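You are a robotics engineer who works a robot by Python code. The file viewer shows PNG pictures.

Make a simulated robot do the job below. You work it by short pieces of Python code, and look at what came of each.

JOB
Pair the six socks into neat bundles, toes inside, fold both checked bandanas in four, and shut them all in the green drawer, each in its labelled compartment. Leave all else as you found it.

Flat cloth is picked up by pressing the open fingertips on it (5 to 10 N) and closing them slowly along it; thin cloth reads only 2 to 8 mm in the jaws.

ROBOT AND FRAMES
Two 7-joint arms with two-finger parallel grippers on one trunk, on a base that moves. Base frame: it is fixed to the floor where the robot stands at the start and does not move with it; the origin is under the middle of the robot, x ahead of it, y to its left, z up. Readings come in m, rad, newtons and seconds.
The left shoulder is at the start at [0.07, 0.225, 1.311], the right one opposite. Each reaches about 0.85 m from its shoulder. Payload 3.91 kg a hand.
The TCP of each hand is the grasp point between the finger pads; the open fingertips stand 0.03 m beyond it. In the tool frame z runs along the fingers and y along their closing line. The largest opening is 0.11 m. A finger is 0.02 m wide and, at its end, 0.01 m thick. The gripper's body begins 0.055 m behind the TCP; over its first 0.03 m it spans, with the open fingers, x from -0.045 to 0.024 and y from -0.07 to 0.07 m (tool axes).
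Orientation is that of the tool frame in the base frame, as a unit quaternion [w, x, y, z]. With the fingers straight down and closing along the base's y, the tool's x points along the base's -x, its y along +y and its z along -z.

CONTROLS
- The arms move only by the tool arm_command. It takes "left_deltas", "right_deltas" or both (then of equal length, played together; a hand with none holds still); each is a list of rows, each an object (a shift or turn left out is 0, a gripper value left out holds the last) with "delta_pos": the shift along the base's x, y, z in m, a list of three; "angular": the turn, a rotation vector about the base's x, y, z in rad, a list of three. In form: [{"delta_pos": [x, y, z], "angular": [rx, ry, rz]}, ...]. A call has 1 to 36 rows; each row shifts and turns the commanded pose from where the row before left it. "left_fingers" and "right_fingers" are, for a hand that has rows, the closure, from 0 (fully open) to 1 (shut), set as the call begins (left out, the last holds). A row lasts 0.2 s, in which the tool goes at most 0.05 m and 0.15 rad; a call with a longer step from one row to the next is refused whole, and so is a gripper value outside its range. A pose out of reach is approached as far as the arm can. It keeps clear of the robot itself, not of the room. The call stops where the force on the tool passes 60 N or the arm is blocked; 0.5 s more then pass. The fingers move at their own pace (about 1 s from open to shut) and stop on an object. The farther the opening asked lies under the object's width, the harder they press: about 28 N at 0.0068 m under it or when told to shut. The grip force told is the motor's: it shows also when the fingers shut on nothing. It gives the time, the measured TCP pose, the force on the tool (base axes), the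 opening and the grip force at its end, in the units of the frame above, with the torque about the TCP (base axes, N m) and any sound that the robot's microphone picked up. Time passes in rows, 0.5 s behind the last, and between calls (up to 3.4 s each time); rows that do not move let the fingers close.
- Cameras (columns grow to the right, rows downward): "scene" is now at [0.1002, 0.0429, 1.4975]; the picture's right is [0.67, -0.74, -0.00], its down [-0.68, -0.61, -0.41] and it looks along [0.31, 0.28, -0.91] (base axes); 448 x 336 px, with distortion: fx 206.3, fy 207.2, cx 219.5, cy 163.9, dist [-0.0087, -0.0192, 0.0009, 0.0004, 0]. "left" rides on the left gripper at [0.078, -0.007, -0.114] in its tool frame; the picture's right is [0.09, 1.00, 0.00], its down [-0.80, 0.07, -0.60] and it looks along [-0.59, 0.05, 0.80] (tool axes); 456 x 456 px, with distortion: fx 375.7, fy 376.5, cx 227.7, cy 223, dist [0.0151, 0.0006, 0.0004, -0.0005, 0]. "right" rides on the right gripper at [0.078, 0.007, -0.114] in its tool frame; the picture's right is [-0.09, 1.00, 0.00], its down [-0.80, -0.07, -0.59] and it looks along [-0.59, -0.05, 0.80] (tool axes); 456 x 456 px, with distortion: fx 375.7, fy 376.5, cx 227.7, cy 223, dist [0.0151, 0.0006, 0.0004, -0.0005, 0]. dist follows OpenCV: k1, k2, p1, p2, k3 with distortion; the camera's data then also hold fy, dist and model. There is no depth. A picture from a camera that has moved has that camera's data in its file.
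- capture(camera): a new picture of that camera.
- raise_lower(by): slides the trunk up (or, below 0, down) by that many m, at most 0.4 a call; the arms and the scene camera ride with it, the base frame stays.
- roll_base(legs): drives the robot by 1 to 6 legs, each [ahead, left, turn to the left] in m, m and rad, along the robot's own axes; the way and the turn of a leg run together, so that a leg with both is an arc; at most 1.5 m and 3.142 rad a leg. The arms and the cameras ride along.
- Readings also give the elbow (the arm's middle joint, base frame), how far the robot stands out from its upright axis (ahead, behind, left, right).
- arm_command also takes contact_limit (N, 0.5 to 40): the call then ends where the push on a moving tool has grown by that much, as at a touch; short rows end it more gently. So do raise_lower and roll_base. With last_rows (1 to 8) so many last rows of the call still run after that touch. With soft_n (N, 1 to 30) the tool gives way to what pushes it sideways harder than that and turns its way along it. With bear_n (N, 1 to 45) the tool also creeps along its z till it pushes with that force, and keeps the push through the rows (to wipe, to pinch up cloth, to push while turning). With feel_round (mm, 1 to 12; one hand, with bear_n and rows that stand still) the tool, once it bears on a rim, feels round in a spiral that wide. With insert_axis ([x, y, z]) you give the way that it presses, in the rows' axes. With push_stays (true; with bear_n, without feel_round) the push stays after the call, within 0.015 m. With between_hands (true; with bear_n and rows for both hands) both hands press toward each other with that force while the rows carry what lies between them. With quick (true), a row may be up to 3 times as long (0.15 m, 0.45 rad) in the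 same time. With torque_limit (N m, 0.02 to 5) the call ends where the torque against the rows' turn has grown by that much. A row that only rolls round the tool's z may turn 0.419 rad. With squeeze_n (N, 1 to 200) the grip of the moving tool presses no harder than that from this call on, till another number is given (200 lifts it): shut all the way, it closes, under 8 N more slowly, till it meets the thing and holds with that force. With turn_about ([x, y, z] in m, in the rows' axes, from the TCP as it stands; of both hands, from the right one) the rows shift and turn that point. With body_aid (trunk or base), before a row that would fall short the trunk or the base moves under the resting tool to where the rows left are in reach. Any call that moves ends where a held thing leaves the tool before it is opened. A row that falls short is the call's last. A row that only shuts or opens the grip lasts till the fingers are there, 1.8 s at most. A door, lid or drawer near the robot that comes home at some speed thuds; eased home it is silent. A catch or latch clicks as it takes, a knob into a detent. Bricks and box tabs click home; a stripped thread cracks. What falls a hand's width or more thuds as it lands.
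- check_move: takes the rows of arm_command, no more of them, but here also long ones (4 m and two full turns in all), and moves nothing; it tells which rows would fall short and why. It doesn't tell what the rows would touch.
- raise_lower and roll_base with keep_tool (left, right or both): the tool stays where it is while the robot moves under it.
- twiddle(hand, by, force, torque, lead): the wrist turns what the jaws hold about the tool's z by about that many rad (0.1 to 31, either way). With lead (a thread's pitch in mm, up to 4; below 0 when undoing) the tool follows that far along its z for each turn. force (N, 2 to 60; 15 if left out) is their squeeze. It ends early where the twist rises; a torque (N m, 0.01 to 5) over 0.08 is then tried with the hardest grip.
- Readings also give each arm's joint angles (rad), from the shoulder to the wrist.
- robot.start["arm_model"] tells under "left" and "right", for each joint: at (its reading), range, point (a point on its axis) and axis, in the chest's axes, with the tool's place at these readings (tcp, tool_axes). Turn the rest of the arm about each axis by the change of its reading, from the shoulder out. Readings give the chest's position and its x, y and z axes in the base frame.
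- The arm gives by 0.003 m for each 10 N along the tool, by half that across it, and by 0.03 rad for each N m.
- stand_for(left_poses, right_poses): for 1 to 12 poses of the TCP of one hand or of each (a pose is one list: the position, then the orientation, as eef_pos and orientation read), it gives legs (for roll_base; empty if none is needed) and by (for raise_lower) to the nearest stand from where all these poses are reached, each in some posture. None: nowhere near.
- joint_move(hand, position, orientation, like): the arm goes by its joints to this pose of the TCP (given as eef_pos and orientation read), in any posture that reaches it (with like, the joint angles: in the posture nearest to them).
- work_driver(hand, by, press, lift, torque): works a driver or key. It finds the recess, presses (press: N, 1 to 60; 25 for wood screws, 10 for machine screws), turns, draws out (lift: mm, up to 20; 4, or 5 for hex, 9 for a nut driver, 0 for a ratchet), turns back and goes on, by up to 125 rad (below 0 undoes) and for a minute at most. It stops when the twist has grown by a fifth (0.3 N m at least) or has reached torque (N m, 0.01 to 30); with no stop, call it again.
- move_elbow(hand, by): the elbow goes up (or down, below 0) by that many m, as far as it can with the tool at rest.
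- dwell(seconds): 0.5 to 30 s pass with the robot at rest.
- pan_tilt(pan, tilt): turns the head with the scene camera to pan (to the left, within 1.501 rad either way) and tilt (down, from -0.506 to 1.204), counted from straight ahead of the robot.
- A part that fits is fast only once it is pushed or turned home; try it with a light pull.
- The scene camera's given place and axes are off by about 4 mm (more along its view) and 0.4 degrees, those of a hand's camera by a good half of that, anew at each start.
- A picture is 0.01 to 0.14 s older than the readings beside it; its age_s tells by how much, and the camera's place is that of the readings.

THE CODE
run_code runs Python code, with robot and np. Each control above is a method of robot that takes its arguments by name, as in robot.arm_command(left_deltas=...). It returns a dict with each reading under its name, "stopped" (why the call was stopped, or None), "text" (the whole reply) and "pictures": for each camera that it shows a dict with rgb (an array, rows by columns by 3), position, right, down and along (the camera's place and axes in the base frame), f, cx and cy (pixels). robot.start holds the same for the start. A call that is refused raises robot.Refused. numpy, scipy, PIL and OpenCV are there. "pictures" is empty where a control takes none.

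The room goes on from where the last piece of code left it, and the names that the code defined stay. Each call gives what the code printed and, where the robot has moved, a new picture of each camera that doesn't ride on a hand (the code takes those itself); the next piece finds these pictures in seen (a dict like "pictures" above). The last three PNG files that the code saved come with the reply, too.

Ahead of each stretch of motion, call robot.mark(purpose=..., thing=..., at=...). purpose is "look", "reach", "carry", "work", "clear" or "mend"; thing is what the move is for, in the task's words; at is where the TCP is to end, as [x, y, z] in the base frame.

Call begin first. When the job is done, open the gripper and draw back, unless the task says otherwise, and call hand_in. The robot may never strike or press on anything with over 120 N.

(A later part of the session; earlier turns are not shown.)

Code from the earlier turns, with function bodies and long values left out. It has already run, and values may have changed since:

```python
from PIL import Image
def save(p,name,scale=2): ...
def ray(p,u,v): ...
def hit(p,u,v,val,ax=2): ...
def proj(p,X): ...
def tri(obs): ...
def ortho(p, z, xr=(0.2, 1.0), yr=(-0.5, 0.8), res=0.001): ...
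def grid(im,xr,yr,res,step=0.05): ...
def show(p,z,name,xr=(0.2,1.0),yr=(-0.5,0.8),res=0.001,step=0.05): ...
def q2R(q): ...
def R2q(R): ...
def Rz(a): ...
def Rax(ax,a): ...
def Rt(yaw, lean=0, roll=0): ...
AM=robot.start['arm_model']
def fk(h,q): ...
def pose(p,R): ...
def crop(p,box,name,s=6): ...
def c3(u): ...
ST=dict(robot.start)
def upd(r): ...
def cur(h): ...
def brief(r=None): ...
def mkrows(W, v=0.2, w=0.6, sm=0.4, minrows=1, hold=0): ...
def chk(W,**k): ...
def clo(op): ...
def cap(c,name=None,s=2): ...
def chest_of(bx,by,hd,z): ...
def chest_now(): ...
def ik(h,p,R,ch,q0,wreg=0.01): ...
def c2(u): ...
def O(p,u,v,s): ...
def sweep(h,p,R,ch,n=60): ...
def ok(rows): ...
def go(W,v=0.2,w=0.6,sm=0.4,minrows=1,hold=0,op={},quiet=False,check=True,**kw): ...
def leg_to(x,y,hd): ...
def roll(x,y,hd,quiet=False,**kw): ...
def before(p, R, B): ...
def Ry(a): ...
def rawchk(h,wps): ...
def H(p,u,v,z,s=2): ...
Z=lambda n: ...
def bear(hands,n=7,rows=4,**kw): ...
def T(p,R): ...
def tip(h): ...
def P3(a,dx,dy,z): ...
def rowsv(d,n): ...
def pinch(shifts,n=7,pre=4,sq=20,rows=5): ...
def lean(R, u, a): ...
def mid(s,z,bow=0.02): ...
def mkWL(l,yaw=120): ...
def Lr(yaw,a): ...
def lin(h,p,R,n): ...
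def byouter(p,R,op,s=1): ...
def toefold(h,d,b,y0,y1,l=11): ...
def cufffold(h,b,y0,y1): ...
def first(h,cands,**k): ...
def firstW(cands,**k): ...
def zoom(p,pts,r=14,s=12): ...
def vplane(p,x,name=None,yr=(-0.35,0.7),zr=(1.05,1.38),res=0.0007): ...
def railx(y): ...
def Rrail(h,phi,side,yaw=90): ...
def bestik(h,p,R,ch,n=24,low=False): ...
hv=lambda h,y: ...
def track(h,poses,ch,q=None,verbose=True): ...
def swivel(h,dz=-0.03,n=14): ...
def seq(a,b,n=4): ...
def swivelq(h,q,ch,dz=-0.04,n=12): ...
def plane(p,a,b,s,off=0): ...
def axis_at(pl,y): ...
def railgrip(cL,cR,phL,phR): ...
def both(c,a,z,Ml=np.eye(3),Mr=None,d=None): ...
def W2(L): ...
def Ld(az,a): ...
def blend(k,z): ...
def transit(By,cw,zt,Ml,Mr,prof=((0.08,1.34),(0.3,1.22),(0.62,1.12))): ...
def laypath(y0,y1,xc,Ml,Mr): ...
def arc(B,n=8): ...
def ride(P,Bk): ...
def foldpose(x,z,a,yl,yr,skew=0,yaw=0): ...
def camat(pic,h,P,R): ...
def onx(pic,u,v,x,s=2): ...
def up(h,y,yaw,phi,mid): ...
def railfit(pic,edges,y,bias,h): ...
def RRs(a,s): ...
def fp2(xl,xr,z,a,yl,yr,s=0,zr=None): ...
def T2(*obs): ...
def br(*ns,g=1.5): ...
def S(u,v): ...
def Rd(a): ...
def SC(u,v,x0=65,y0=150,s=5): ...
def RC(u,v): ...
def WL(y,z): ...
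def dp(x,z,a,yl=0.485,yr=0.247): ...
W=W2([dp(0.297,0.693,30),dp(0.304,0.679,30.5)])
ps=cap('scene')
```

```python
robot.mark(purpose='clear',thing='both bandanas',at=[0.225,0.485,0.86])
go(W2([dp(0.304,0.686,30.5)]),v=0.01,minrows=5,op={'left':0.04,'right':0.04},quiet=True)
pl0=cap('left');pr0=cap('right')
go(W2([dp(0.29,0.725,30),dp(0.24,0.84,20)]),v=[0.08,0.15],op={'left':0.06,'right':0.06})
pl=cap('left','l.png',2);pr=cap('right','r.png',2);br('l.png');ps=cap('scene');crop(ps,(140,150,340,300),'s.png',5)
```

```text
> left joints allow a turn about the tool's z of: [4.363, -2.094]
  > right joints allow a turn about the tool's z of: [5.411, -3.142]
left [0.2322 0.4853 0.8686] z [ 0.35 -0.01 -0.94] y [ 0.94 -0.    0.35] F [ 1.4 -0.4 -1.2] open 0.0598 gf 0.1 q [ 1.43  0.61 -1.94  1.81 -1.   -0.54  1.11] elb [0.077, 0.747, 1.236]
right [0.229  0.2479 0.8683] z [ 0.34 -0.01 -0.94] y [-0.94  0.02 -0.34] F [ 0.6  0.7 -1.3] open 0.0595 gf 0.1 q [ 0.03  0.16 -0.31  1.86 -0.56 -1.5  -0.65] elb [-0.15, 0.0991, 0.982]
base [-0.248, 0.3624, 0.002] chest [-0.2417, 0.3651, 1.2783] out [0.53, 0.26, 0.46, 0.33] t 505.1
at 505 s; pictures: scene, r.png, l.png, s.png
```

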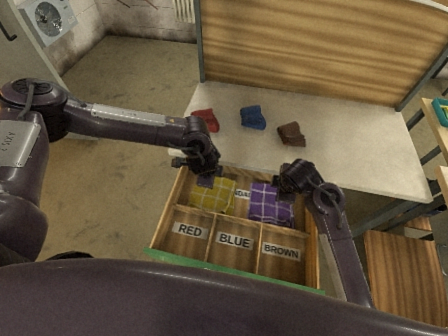

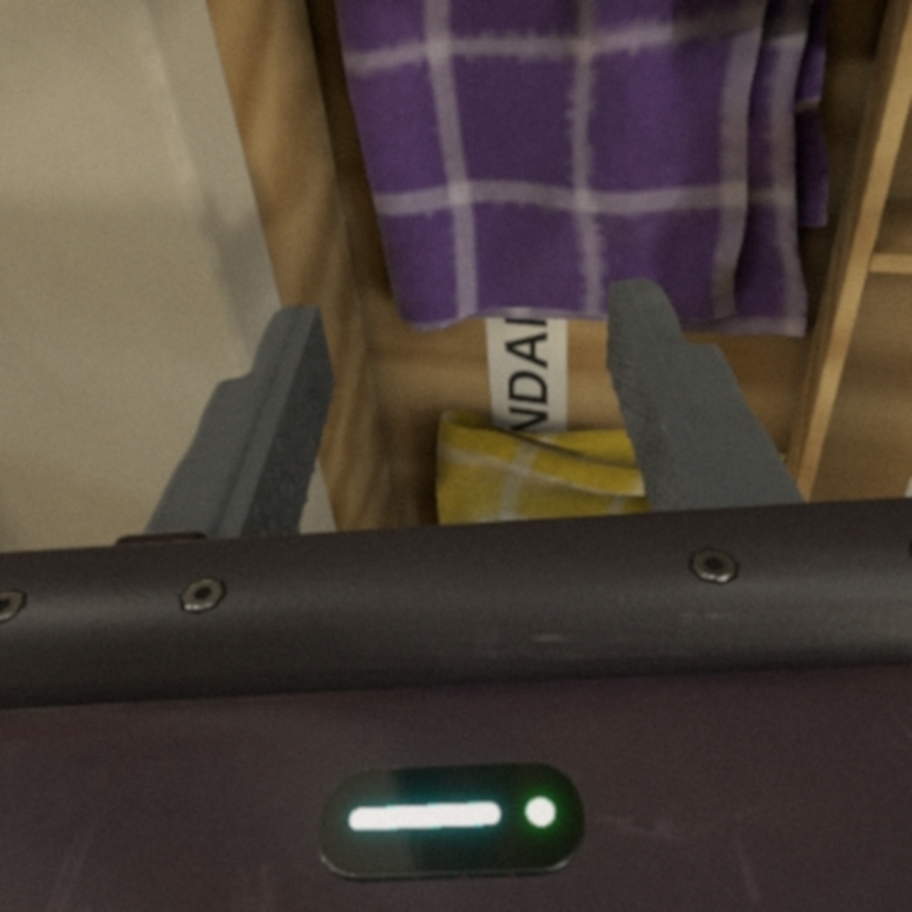

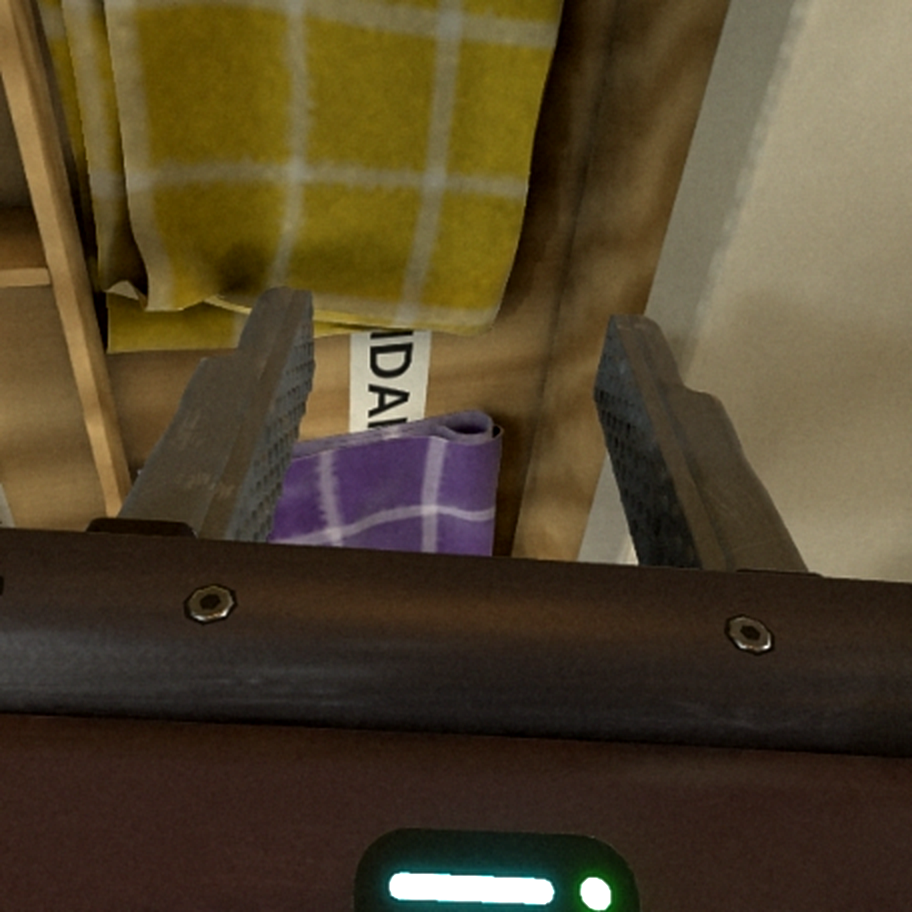

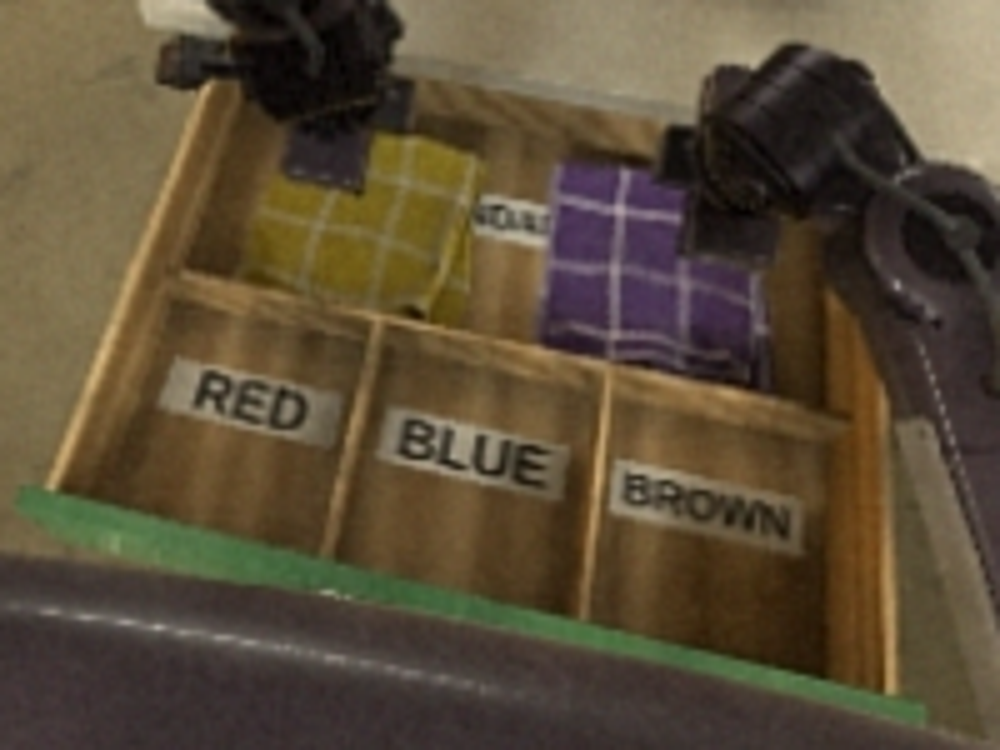

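```python
show(pl,0.666,'o1.png',xr=(0.12,0.40),yr=(0.2,0.62),res=0.0005,step=0.05);br('o1.png')
show(ps,0.666,'o2.png',xr=(0.12,0.40),yr=(0.1,0.64),res=0.0006,step=0.05);br('o2.png')
a=Image.fromarray(pl['rgb']).crop((30,110,260,190)).resize((1150,400),Image.BICUBIC);b=Image.fromarray(pr['rgb']).crop((200,190,430,270)).resize((1150,400),Image.BICUBIC)
im=Image.new('RGB',(1150,800));im.paste(a,(0,0));im.paste(b,(0,400));im.save('c.png');br('c.png')
```

```text
at 505 s; pictures: o1.png, o2.png, c.png
```

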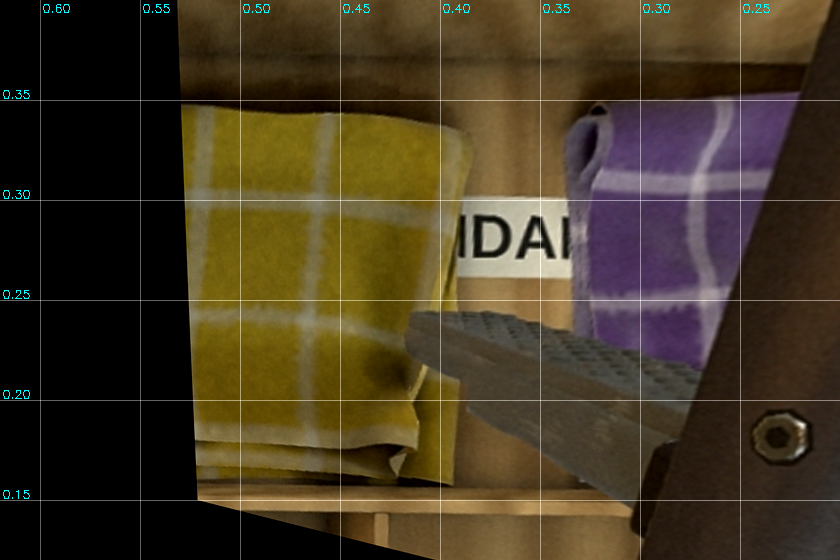

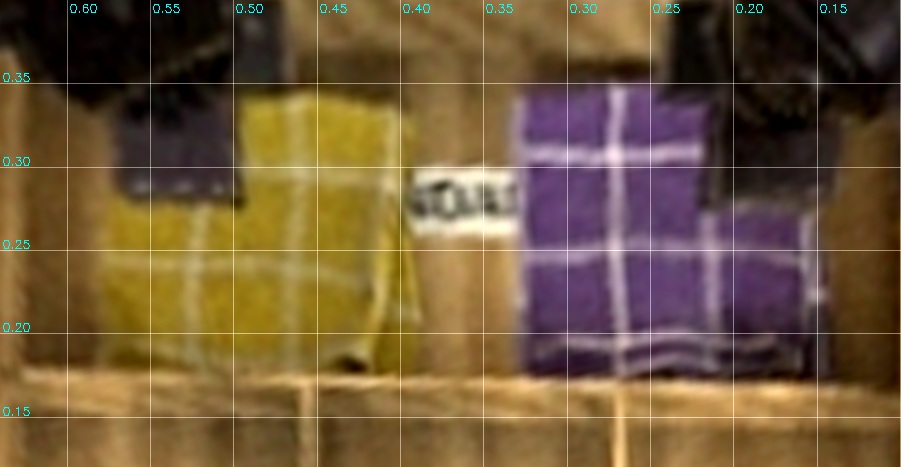

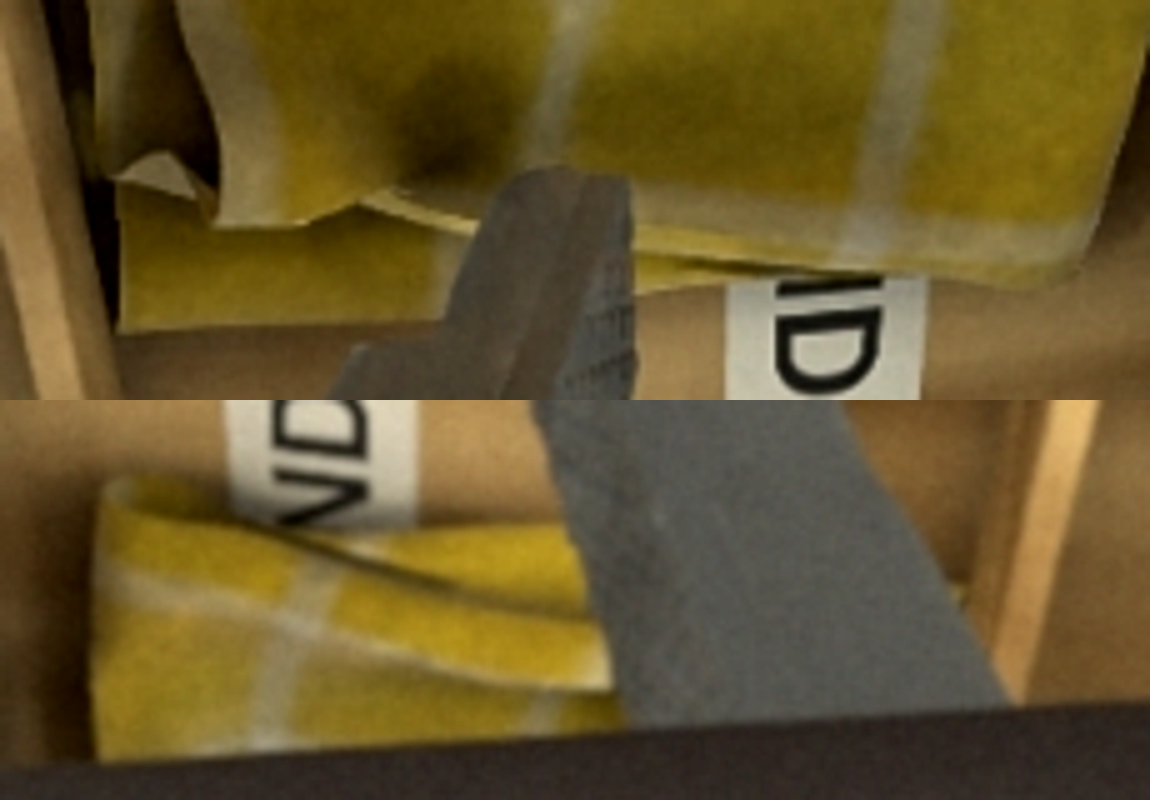

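```python
crop(ps,(130,230,350,310),'c.png',5)
# panel top inner edge in scene picture
for u,v in [(150,247.5),(230,266),(322,289)]: print(hit(ps,u,v,0.77).round(3))
def rp(x,z,a,y=0.16): return T((x,y,z),Rz(-0.8)@Ry(a)@Rt(90))
Wr=[rp(0.08,0.825,35,0.19),rp(-0.06,0.805,50),rp(-0.085,0.775,52),rp(-0.07,0.73,52)]
chk({'right':Wr+[rp(0.13,0.73,52,0.157)]},v=0.2)
def lp(x,z,a,y=0.57): return T((x,y,z),Rz(-0.8)@Ry(a)@Rt(-90))
Wl=[lp(0.08,0.825,35,0.54),lp(-0.06,0.805,50),lp(-0.085,0.775,52),lp(-0.07,0.73,52)]
chk({'left':Wl+[lp(0.13,0.73,52,0.567)]},v=0.2)
ch=chest_of(-0.248,0.3624,0.1,1.278)
for h,Wx in(('right',Wr),('left',Wl)):
    q=np.array(ST[h+'_joint angles']);lo,hi=np.array(AM[h]['range']).T
    for P,R in Wx:
        q,e,an,pts=ik(h,P,R,ch,q);print(h,q.round(2),round(e,4),'elb',pts[3].round(2),'wr',pts[5].round(2))
```

```text
[-0.022  0.63   0.77 ]
[-0.023  0.366  0.77 ]
[-0.032  0.089  0.77 ]
18 rows: every row is in reach
18 rows: every row is in reach
right [-0.63  0.62 -0.62  2.3   0.7  -0.9  -1.37] 0.0001 elb [-0.31 -0.03  1.07] wr [-0.05  0.19  1.01]
right [-1.03  0.79 -0.8   2.16  1.01 -0.09 -1.25] 0.0 elb [-0.36 -0.06  1.15] wr [-0.23  0.16  0.95]
right [-1.02  0.72 -0.82  2.    1.01  0.03 -1.18] 0.0 elb [-0.37 -0.05  1.14] wr [-0.26  0.16  0.91]
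right [-0.91  0.64 -0.8   1.84  0.94  0.03 -1.12] 0.0 elb [-0.36 -0.03  1.11] wr [-0.24  0.16  0.87]
left [ 1.28  0.95 -2.57  2.31  0.52 -1.16  0.03] 0.0002 elb [-0.    0.83  1.21] wr [-0.05  0.54  1.01]
left [-0.29  1.   -1.68  2.11  1.47 -0.3  -1.09] 0.0001 elb [-0.23  0.83  1.11] wr [-0.23  0.57  0.95]
left [-0.37  0.91 -1.64  1.93  1.47 -0.22 -1.  ] 0.0 elb [-0.25  0.81  1.09] wr [-0.26  0.57  0.91]
left [-0.32  0.85 -1.6   1.76  1.37 -0.26 -0.89] 0.0 elb [-0.24  0.8   1.08] wr [-0.24  0.57  0.87]
at 505 s; pictures: scene, c.png
```

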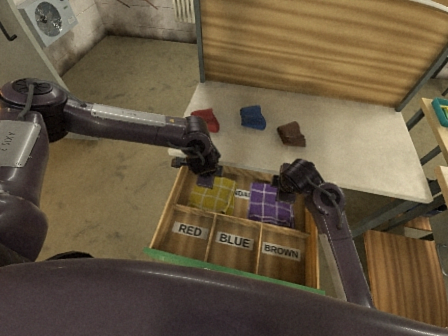

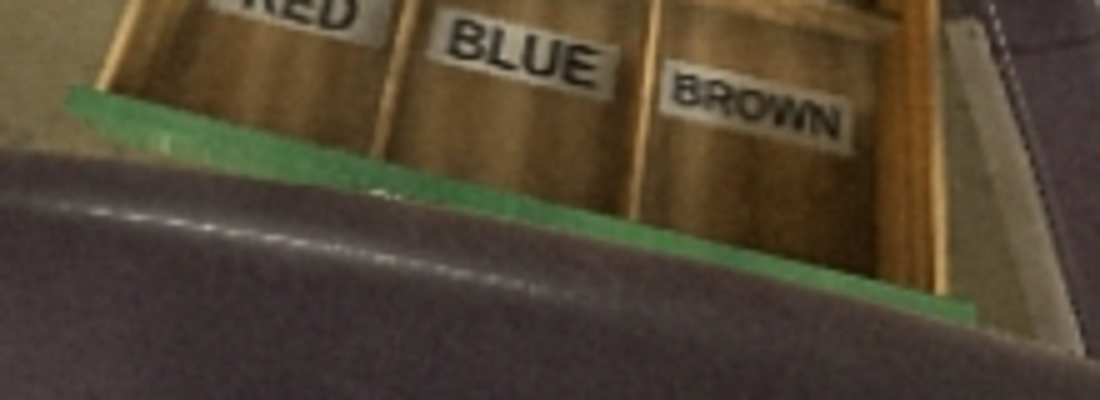

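```python
robot.mark(purpose='reach',thing='front of the green drawer',at=[-0.088,0.16,0.748])
Wr=[rp(0.08,0.825,35,0.19),rp(-0.06,0.805,50),rp(-0.085,0.775,52),rp(-0.066,0.73,52)]
Wl=[T((0.26,0.57,0.91),Ry(14)@Rt(-90)),T((0.265,0.61,0.93),Ry(10)@Rt(-90))]
go({'left':Wl,'right':Wr},v=[0.22,0.22,0.15,0.12],op={'right':0.0,'left':0.11},squeeze_n=200)
pr=cap('right','r.png',2)
```

```text
> left joints allow a turn about the tool's z of: [4.014, -2.269]
  > right joints allow a turn about the tool's z of: [4.363, -2.094]
left [0.2595 0.6094 0.9592] z [ 0.18 -0.   -0.98] y [ 0.98 -0.    0.18] F [ 1.8 -0.5 -1. ] open 0.1092 gf 0.1 q [ 1.64  0.91 -1.85  1.78 -1.22 -0.14  0.85] elb [0.023, 0.815, 1.288]
right [-0.0899  0.1601  0.7486] z [ 0.79 -0.02 -0.62] y [-0.62  0.01 -0.79] F [-2.  -0.9  1.8] open 0.0 gf 21.7 q [-0.63  0.78 -1.17  1.8   1.18 -0.12 -0.99] elb [-0.304, -0.058, 1.092]
base [-0.248, 0.3624, 0.002] chest [-0.2438, 0.365, 1.2792] out [0.58, 0.26, 0.52, 0.5] t 508.1
at 508 s; pictures: scene, r.png
```

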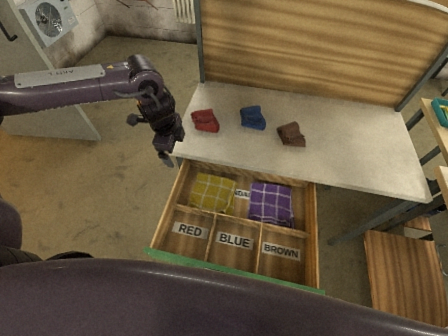

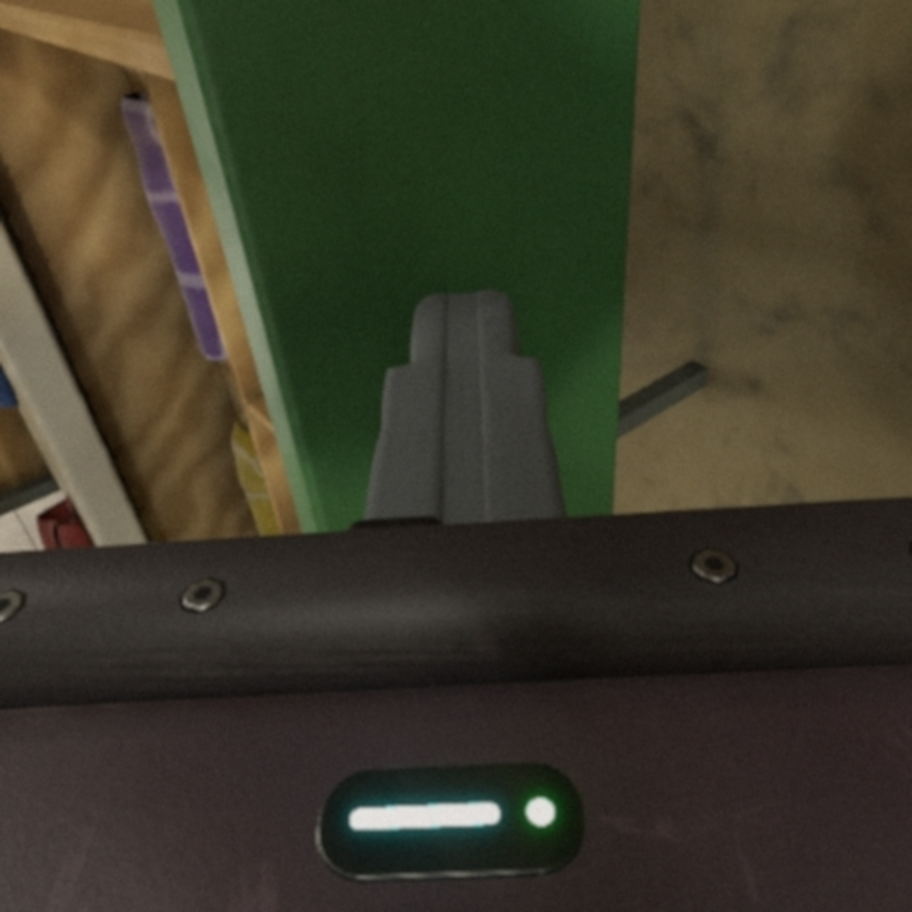

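```python
robot.mark(purpose='work',thing='green drawer, pushed half in',at=[0.083,0.1575,0.748])
go({'right':[rp(-0.048,0.73,52,0.16),rp(0.107,0.73,52,0.1575)]},v=[0.035,0.08],sm=0.6)
ps=cap('scene');crop(ps,(140,90,340,290),'s.png',4)
```

```text
> right joints allow a turn about the tool's z of: [4.712, -2.269]
left [0.2592 0.6099 0.9597] z [ 0.17 -0.   -0.99] y [ 0.99 -0.    0.17] F [ 1.6 -0.1 -1. ] open 0.1092 gf 0.0 q [ 1.64  0.91 -1.85  1.77 -1.22 -0.13  0.84] elb [0.024, 0.814, 1.287]
right [0.0761 0.1577 0.7494] z [ 0.78 -0.01 -0.62] y [-0.62  0.   -0.78] F [-16.1  -4.7   6.2] open 0.0 gf 21.6 q [-0.35  0.78 -0.99  1.83  0.83 -0.42 -0.95] elb [-0.243, -0.06, 1.065]
base [-0.2481, 0.3624, 0.002] chest [-0.246, 0.3648, 1.2793] out [0.57, 0.26, 0.52, 0.5] t 511.7
at 512 s; pictures: scene, s.png
```

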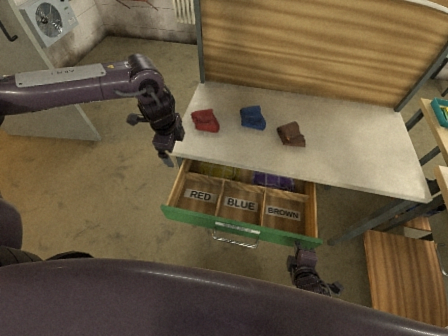

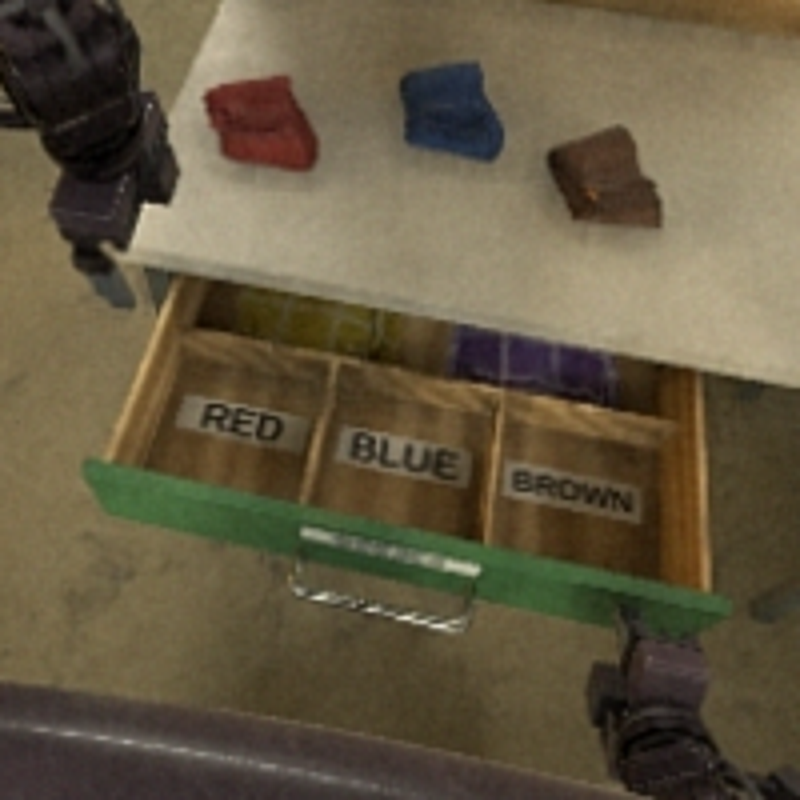

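```python
robot.mark(purpose='reach',thing='red and brown sock bundles',at=[0.5,0.17,0.96])
go({'right':[rp(0.085,0.742,52,0.1575),rp(0.09,0.805,48,0.16),T((0.19,0.165,0.89),Ry(26)@Rt(90)),T((0.27,0.17,0.93),Ry(12)@Rt(90))]},v=[0.1,0.15,0.2,0.2],op={'right':0.11})
roll(-0.012,0.365,0)
pl=cap('left','l.png',2);pr=cap('right','r.png',2);br('l.png');ps=cap('scene','s.png',2)
```

```text
> right joints allow a turn about the tool's z of: [0.873, -0.698]
left [0.2599 0.6107 0.9591] z [ 0.17 -0.   -0.99] y [ 0.99 -0.    0.17] F [ 0.3  0.3 -0.3] open 0.1092 gf 0.0 q [ 1.64  0.92 -1.85  1.78 -1.23 -0.14  0.85] elb [0.022, 0.815, 1.288]
right [0.2717 0.1699 0.9581] z [ 0.22  0.01 -0.98] y [-0.98  0.   -0.22] F [-2.4 -0.1 -0.2] open 0.1095 gf 0.0 q [ 0.2  -0.08  0.02  1.87 -0.25 -1.86 -1.35] elb [-0.097, 0.162, 0.99]
base [-0.248, 0.3624, 0.002] chest [-0.2415, 0.3658, 1.2792] out [0.59, 0.26, 0.53, 0.3] t 516.2
left [0.4911 0.6112 0.959 ] z [ 0.17 -0.   -0.99] y [ 0.99 -0.    0.17] F [ 1.2  0.  -0.1] open 0.1092 gf 0.0 q [ 1.64  0.92 -1.85  1.78 -1.23 -0.14  0.85] elb [0.254, 0.816, 1.288]
right [0.5024 0.1705 0.9585] z [ 0.22  0.01 -0.98] y [-0.98  0.   -0.22] F [-1.2 -0.2 -0.3] open 0.1095 gf 0.0 q [ 0.2  -0.08  0.02  1.87 -0.25 -1.86 -1.35] elb [0.133, 0.163, 0.99]
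base [-0.0113, 0.3638, -0.004] chest [-0.0104, 0.3671, 1.2792] out [0.59, 0.26, 0.53, 0.3] t 518.9
at 519 s; pictures: scene, r.png, l.png, s.png
```

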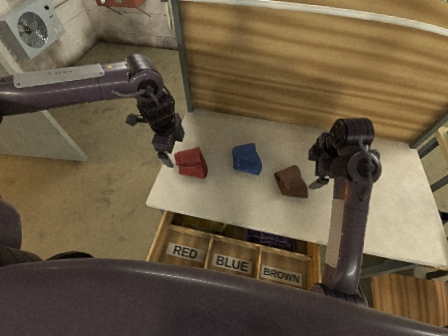

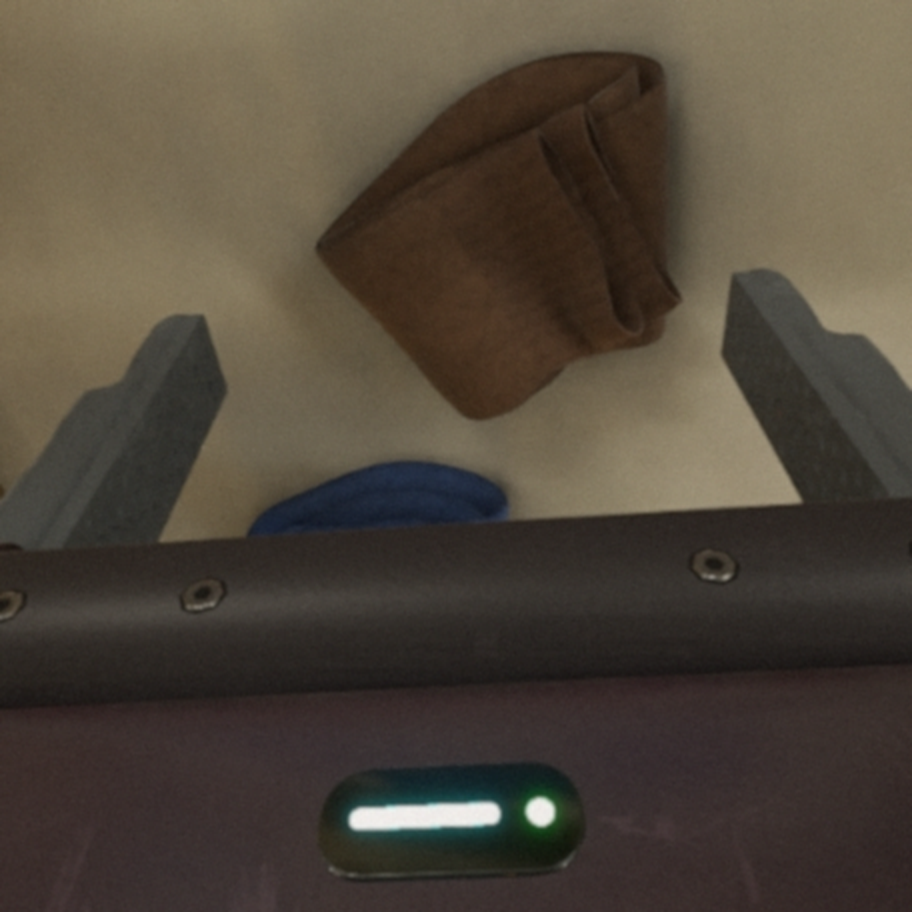

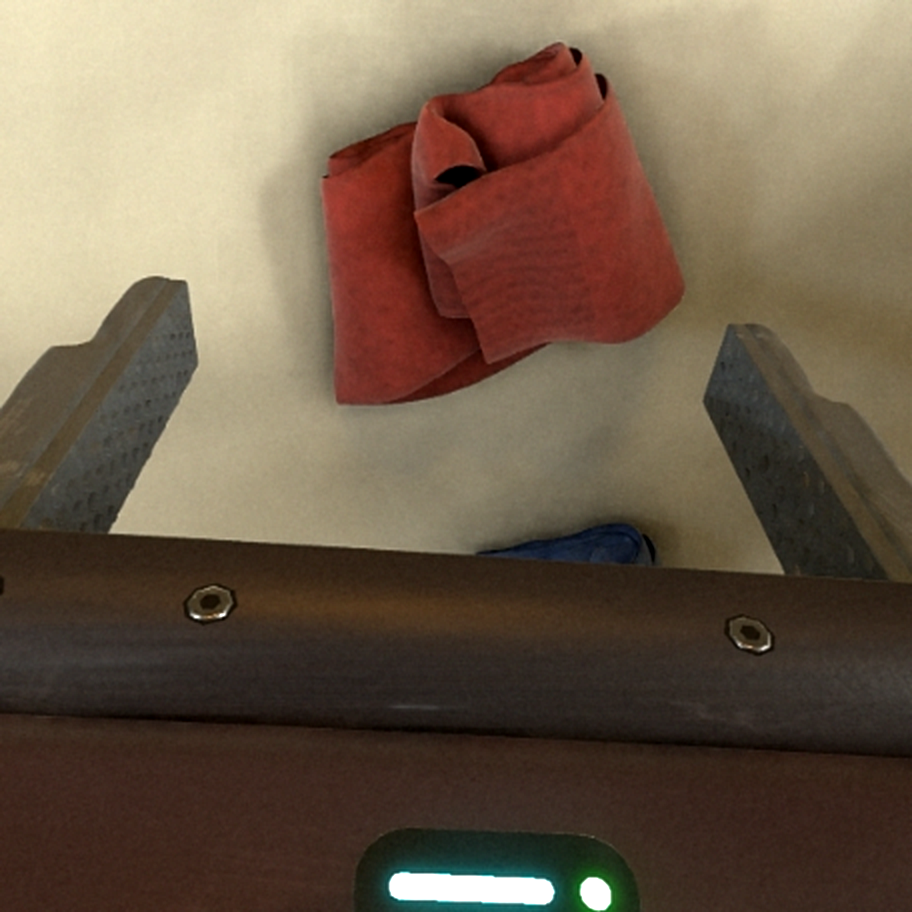

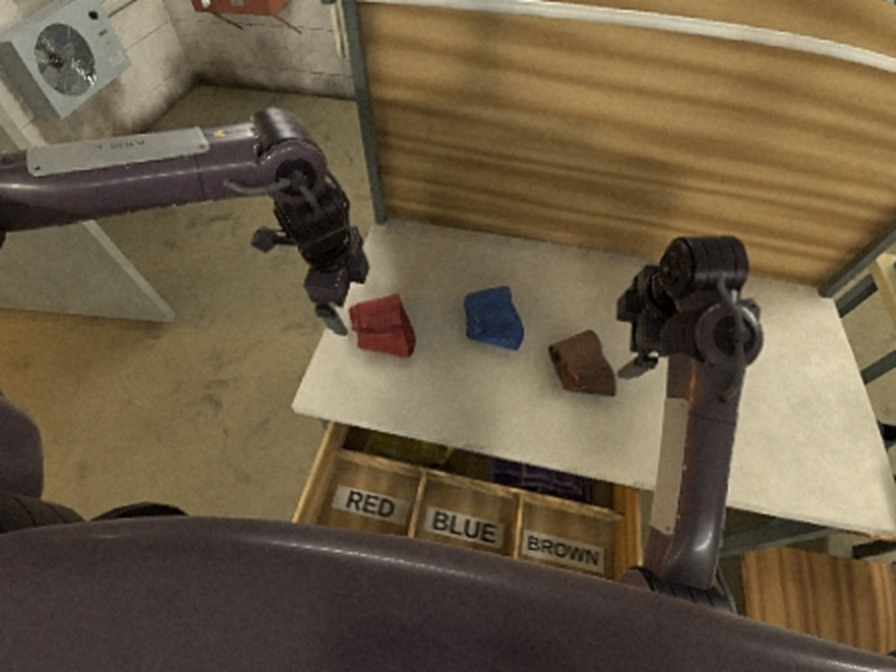

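```python
plb,prb,psb=pl,pr,ps
show(pl,0.82,'o1.png',xr=(0.44,0.62),yr=(0.48,0.68),res=0.00025,step=0.02);br('o1.png')
show(pr,0.82,'o2.png',xr=(0.44,0.62),yr=(0.10,0.30),res=0.00025,step=0.02);br('o2.png',g=2.2)
show(ps,0.82,'o3.png',xr=(0.42,0.70),yr=(0.10,0.70),res=0.0005,step=0.05);br('o3.png')
```

```text
at 519 s; pictures: o1.png, o2.png, o3.png
```

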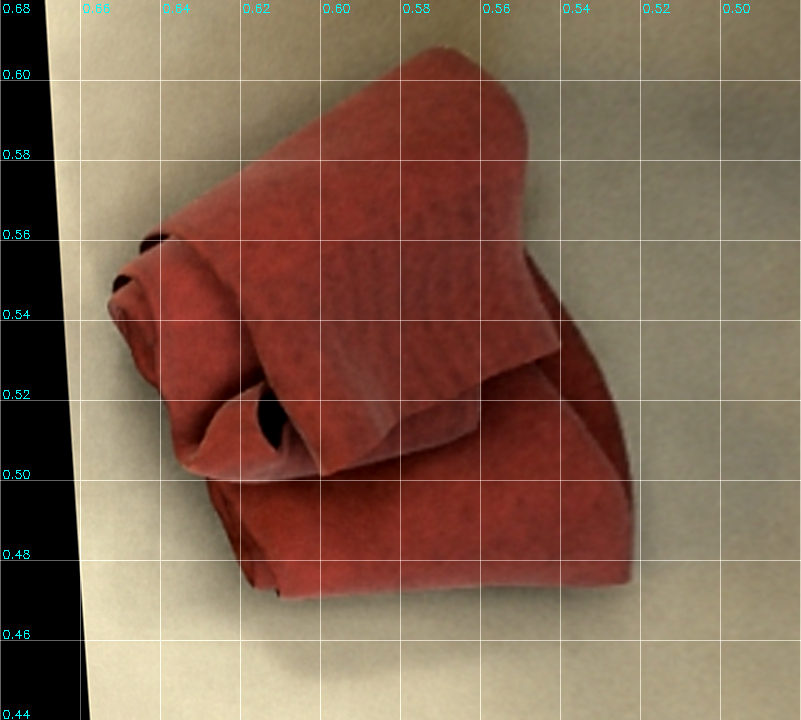

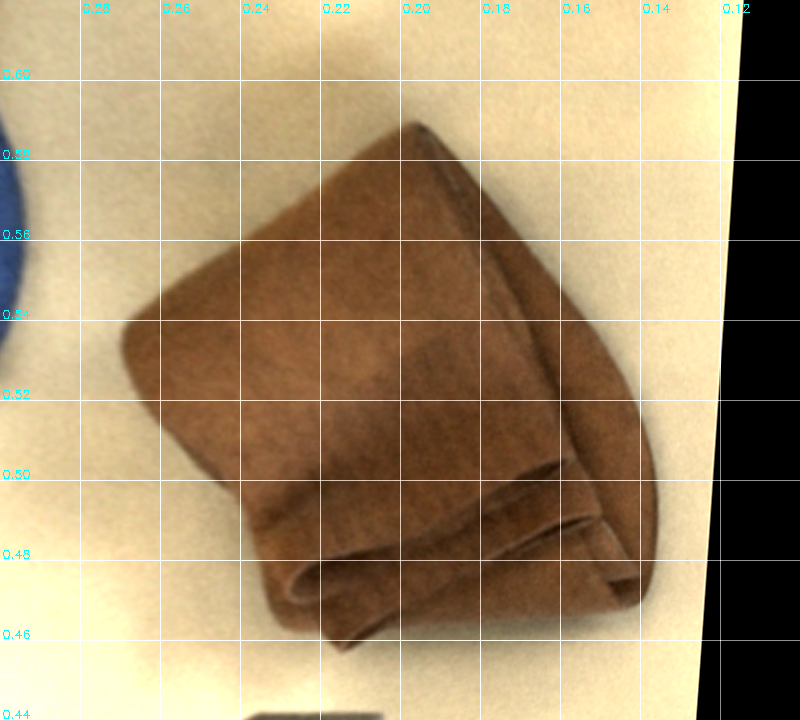

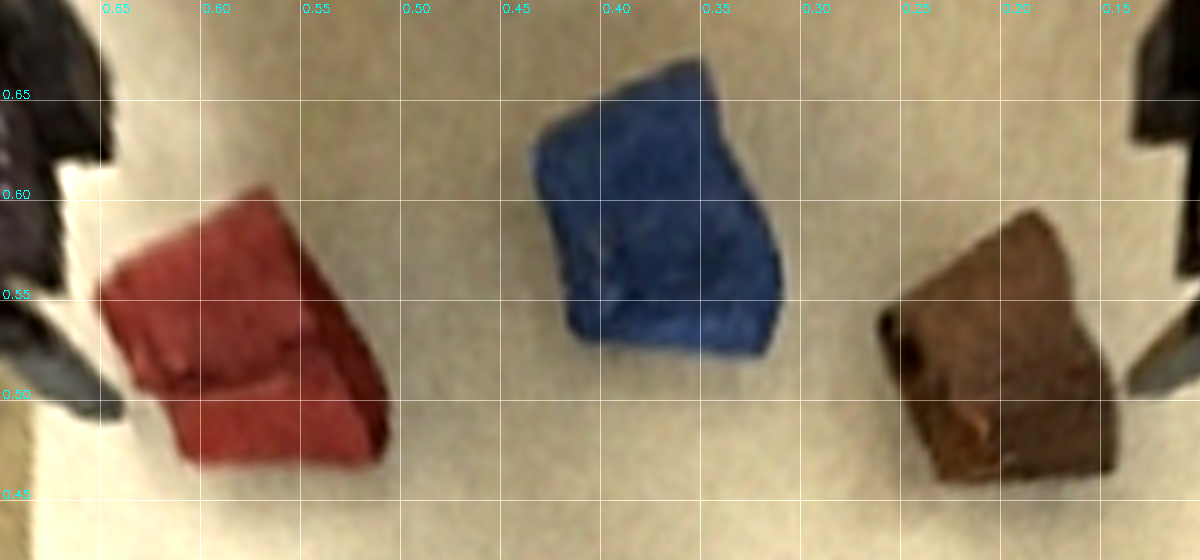

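```python
robot.mark(purpose='reach',thing='red and brown sock bundles',at=[0.529,0.588,0.833])
W={'left':[T((0.515,0.598,0.90),Ry(5)@Rt(-35)),T((0.527,0.587,0.868),Rt(22))],'right':[T((0.512,0.185,0.895),Ry(7)@Rt(60)),T((0.517,0.201,0.868),Rt(28))]}
go(W,v=0.15,w=0.68)
pl=cap('left','l.png',2);pr=cap('right','r.png',2);br('l.png');br('r.png')
```

```text
> left joints allow a turn about the tool's z of: [5.934, -0.349]
  > right joints allow a turn about the tool's z of: [0.0, -2.967]
left [0.5271 0.5865 0.8986] z [ 0.  0. -1.] y [-0.37  0.93  0.  ] F [ 1.9  0.3 -0.8] open 0.1092 gf 0.0 q [ 1.36  0.65 -1.62  1.33 -1.36 -0.13  2.63] elb [0.301, 0.756, 1.227]
right [0.5169 0.2011 0.8977] z [-0.  0. -1.] y [-0.47  0.88  0.  ] F [-0.4 -0.8  1.1] open 0.1095 gf 0.0 q [ 0.42  0.11 -0.44  1.48  0.84 -1.93 -0.93] elb [0.192, 0.116, 1.013]
base [-0.0113, 0.3638, -0.004] chest [-0.0098, 0.3668, 1.2793] out [0.6, 0.26, 0.46, 0.32] t 523.7
at 524 s; pictures: scene, l.png, r.png
```

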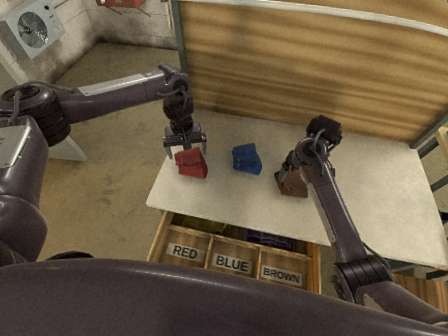

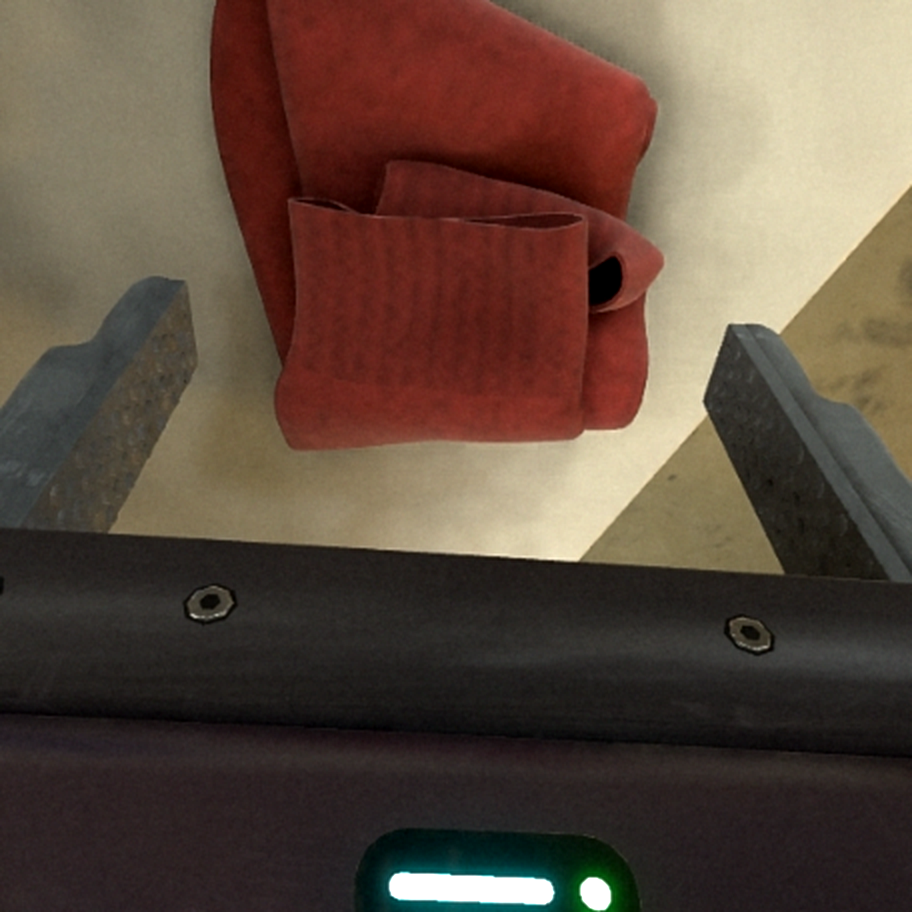

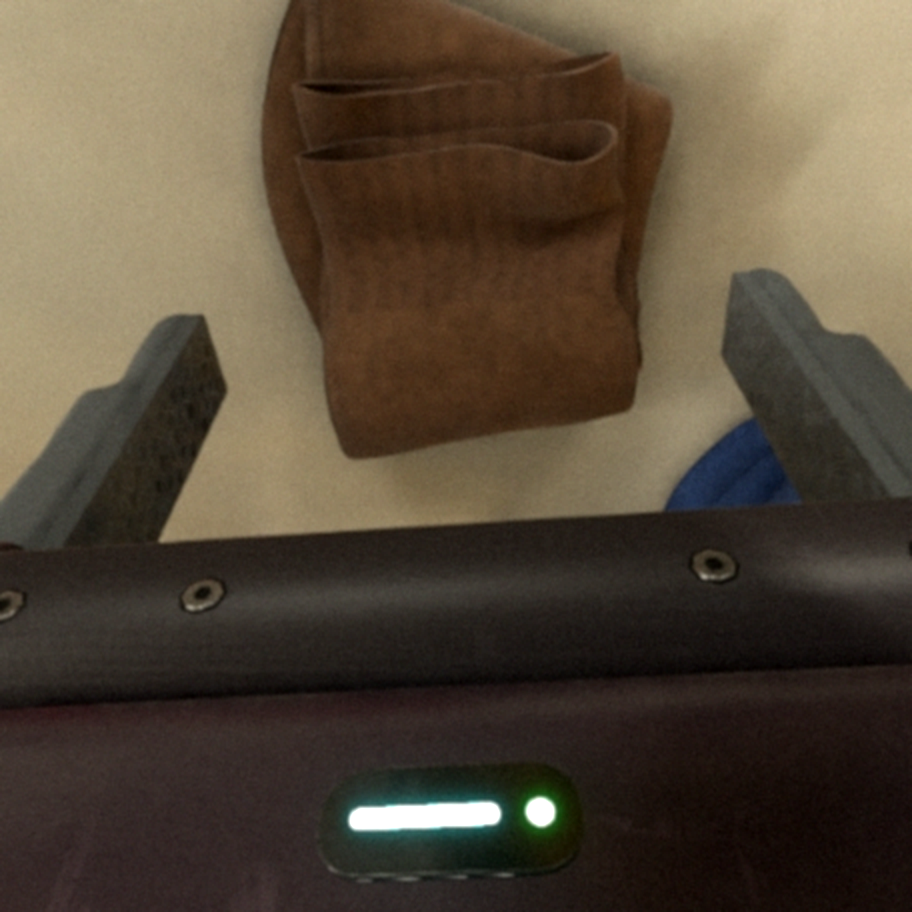

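```python
for a,b in [((487,362),(290,200)),((416,213),(586,215)),((428,100),(663,262)),((325,177),(655,100))]: print('red',T2((plb,a),(pl,b)))
for a,b in [((538,133),(298,157)),((318,247),(350,457)),((478,418),(632,408)),((680,297),(615,53))]: print('brown',T2((prb,a),(pr,b)))
from PIL import ImageDraw
def foot(p,c,R,op,name,zs=(0.801,0.82,0.84),g=1.5):
    im=Image.fromarray(np.clip((p['rgb'].astype(float)-10)*g,0,255).astype(np.uint8)).resize((912,912),Image.BICUBIC);d=ImageDraw.Draw(im)
    for z,col in zip(zs,('cyan','lime','yellow')):
        for s in(-1,1):
            pts=[]
            for a,b in[(-.01,0),(.01,0),(.01,.01),(-.01,.01),(-.01,0)]:
                X=np.array([c[0],c[1],z])+a*R[:,0]+s*(op/2+b)*R[:,1]
                u,v=np.array(proj(p,X)).ravel()[:2];pts.append((2*u+.5,2*v+.5))
            d.line(pts,fill=col,width=1)
    im.save(name)
foot(pl,tip('left')+0.0008*cur('left')[1][:,1],cur('left')[1],0.109,'l.png')
foot(pr,tip('right')+0.0027*cur('right')[1][:,1],cur('right')[1],0.109,'r.png')
```

```text
red (array([0.532 , 0.543 , 0.8243]), array([0.0001, 0.0001]))
red (array([0.4986, 0.6063, 0.839 ]), array([0.0005, 0.0005]))
red (array([0.5031, 0.636 , 0.8243]), array([0.0002, 0.0002]))
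red (array([0.4718, 0.6112, 0.8225]), array([0.0001, 0.0001]))
brown (array([0.5052, 0.1562, 0.8289]), array([0.0013, 0.0013]))
brown (array([0.5877, 0.195 , 0.8244]), array([0.0019, 0.0019]))
brown (array([0.5301, 0.2584, 0.8386]), array([0.0025, 0.0025]))
brown (array([0.4583, 0.2175, 0.8131]), array([0.0012, 0.0012]))
at 524 s; pictures: l.png, r.png
```

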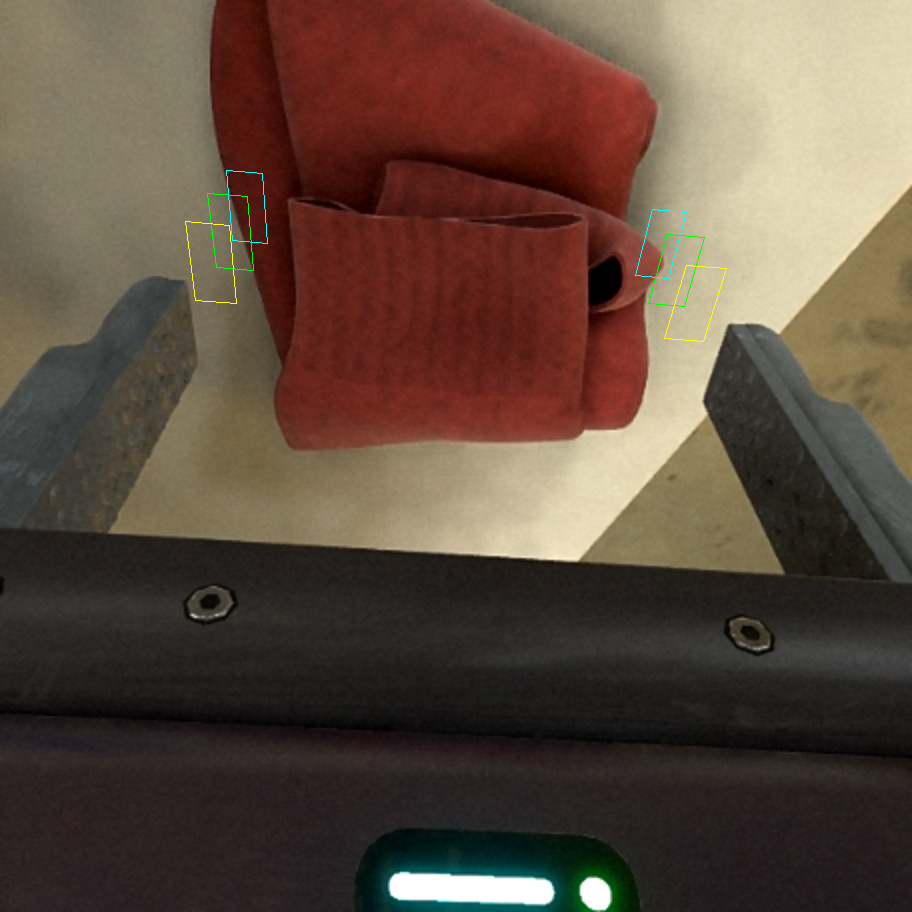

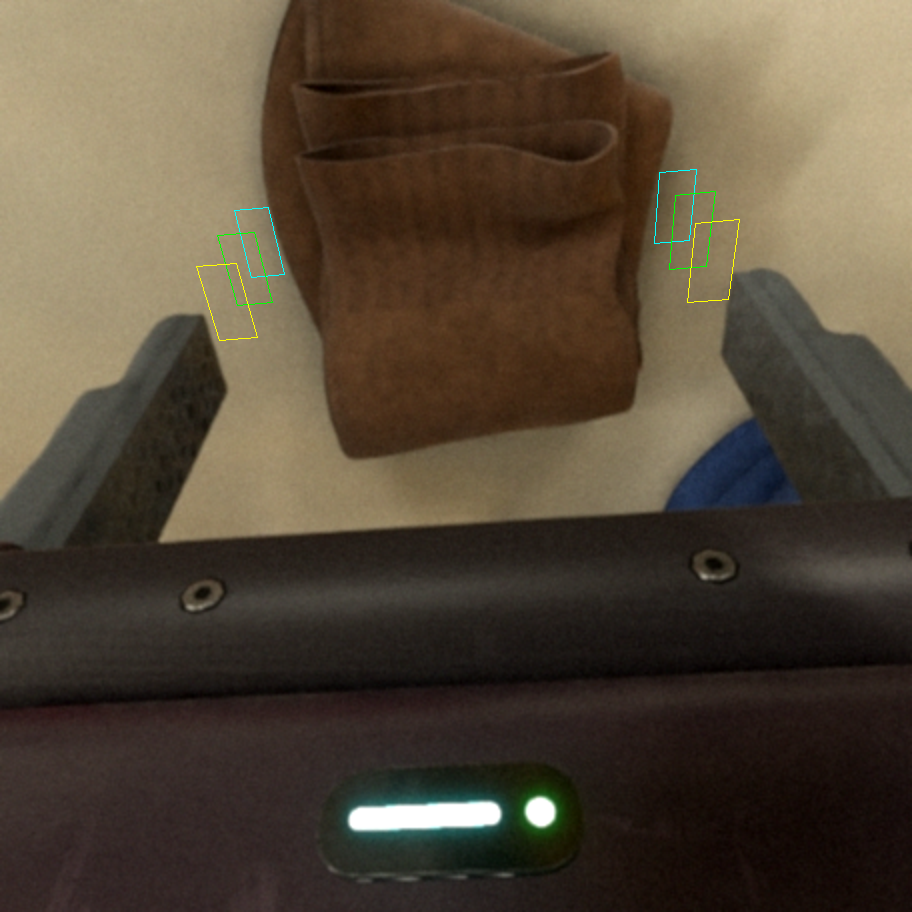

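```python
cL=np.array([0.527,0.5865])+0.011*np.array([0.927,0.375])+0.001*np.array([-0.375,0.927]);cR=np.array([0.5165,0.2005])
W={'left':[T((*cL,0.85),Rt(22)),T((*cL,0.807),Rt(22))],'right':[T((*cR,0.85),Rt(28)),T((*cR,0.806),Rt(28))]}
go(W,v=[0.08,0.06],quiet=True)
robot.mark(purpose='work',thing='grip red and brown sock bundles by their ends',at=[cL[0],cL[1],0.832])
bear(['left','right'],n=5,rows=3)
print(tip('left'),tip('right'))
pl=cap('left','l.png',2);pr=cap('right','r.png',2);br('l.png');br('r.png')
```

```text
> left joints allow a turn about the tool's z of: [5.934, -0.524]
  > right joints allow a turn about the tool's z of: [0.349, -3.84]
left [0.5372 0.5918 0.8314] z [ 0.   -0.01 -1.  ] y [-0.37  0.93 -0.01] F [1.8 0.5 2.8] open 0.1092 gf 0.0 q [ 1.27  0.57 -1.68  1.14 -1.2  -0.11  2.52] elb [0.306, 0.736, 1.2]
right [0.5161 0.2008 0.8346] z [ 0.   -0.01 -1.  ] y [-0.47  0.88 -0.01] F [-1.6  0.1  1.7] open 0.1095 gf 0.1 q [ 0.36  0.   -0.34  1.34  0.82 -1.72 -0.99] elb [0.176, 0.147, 1.005]
base [-0.0113, 0.3638, -0.004] chest [-0.0104, 0.3668, 1.2792] out [0.61, 0.26, 0.44, 0.28] t 527.3
[0.5373 0.5915 0.8014] [0.5161 0.2006 0.8046]
at 528 s; pictures: scene, l.png, r.png
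```

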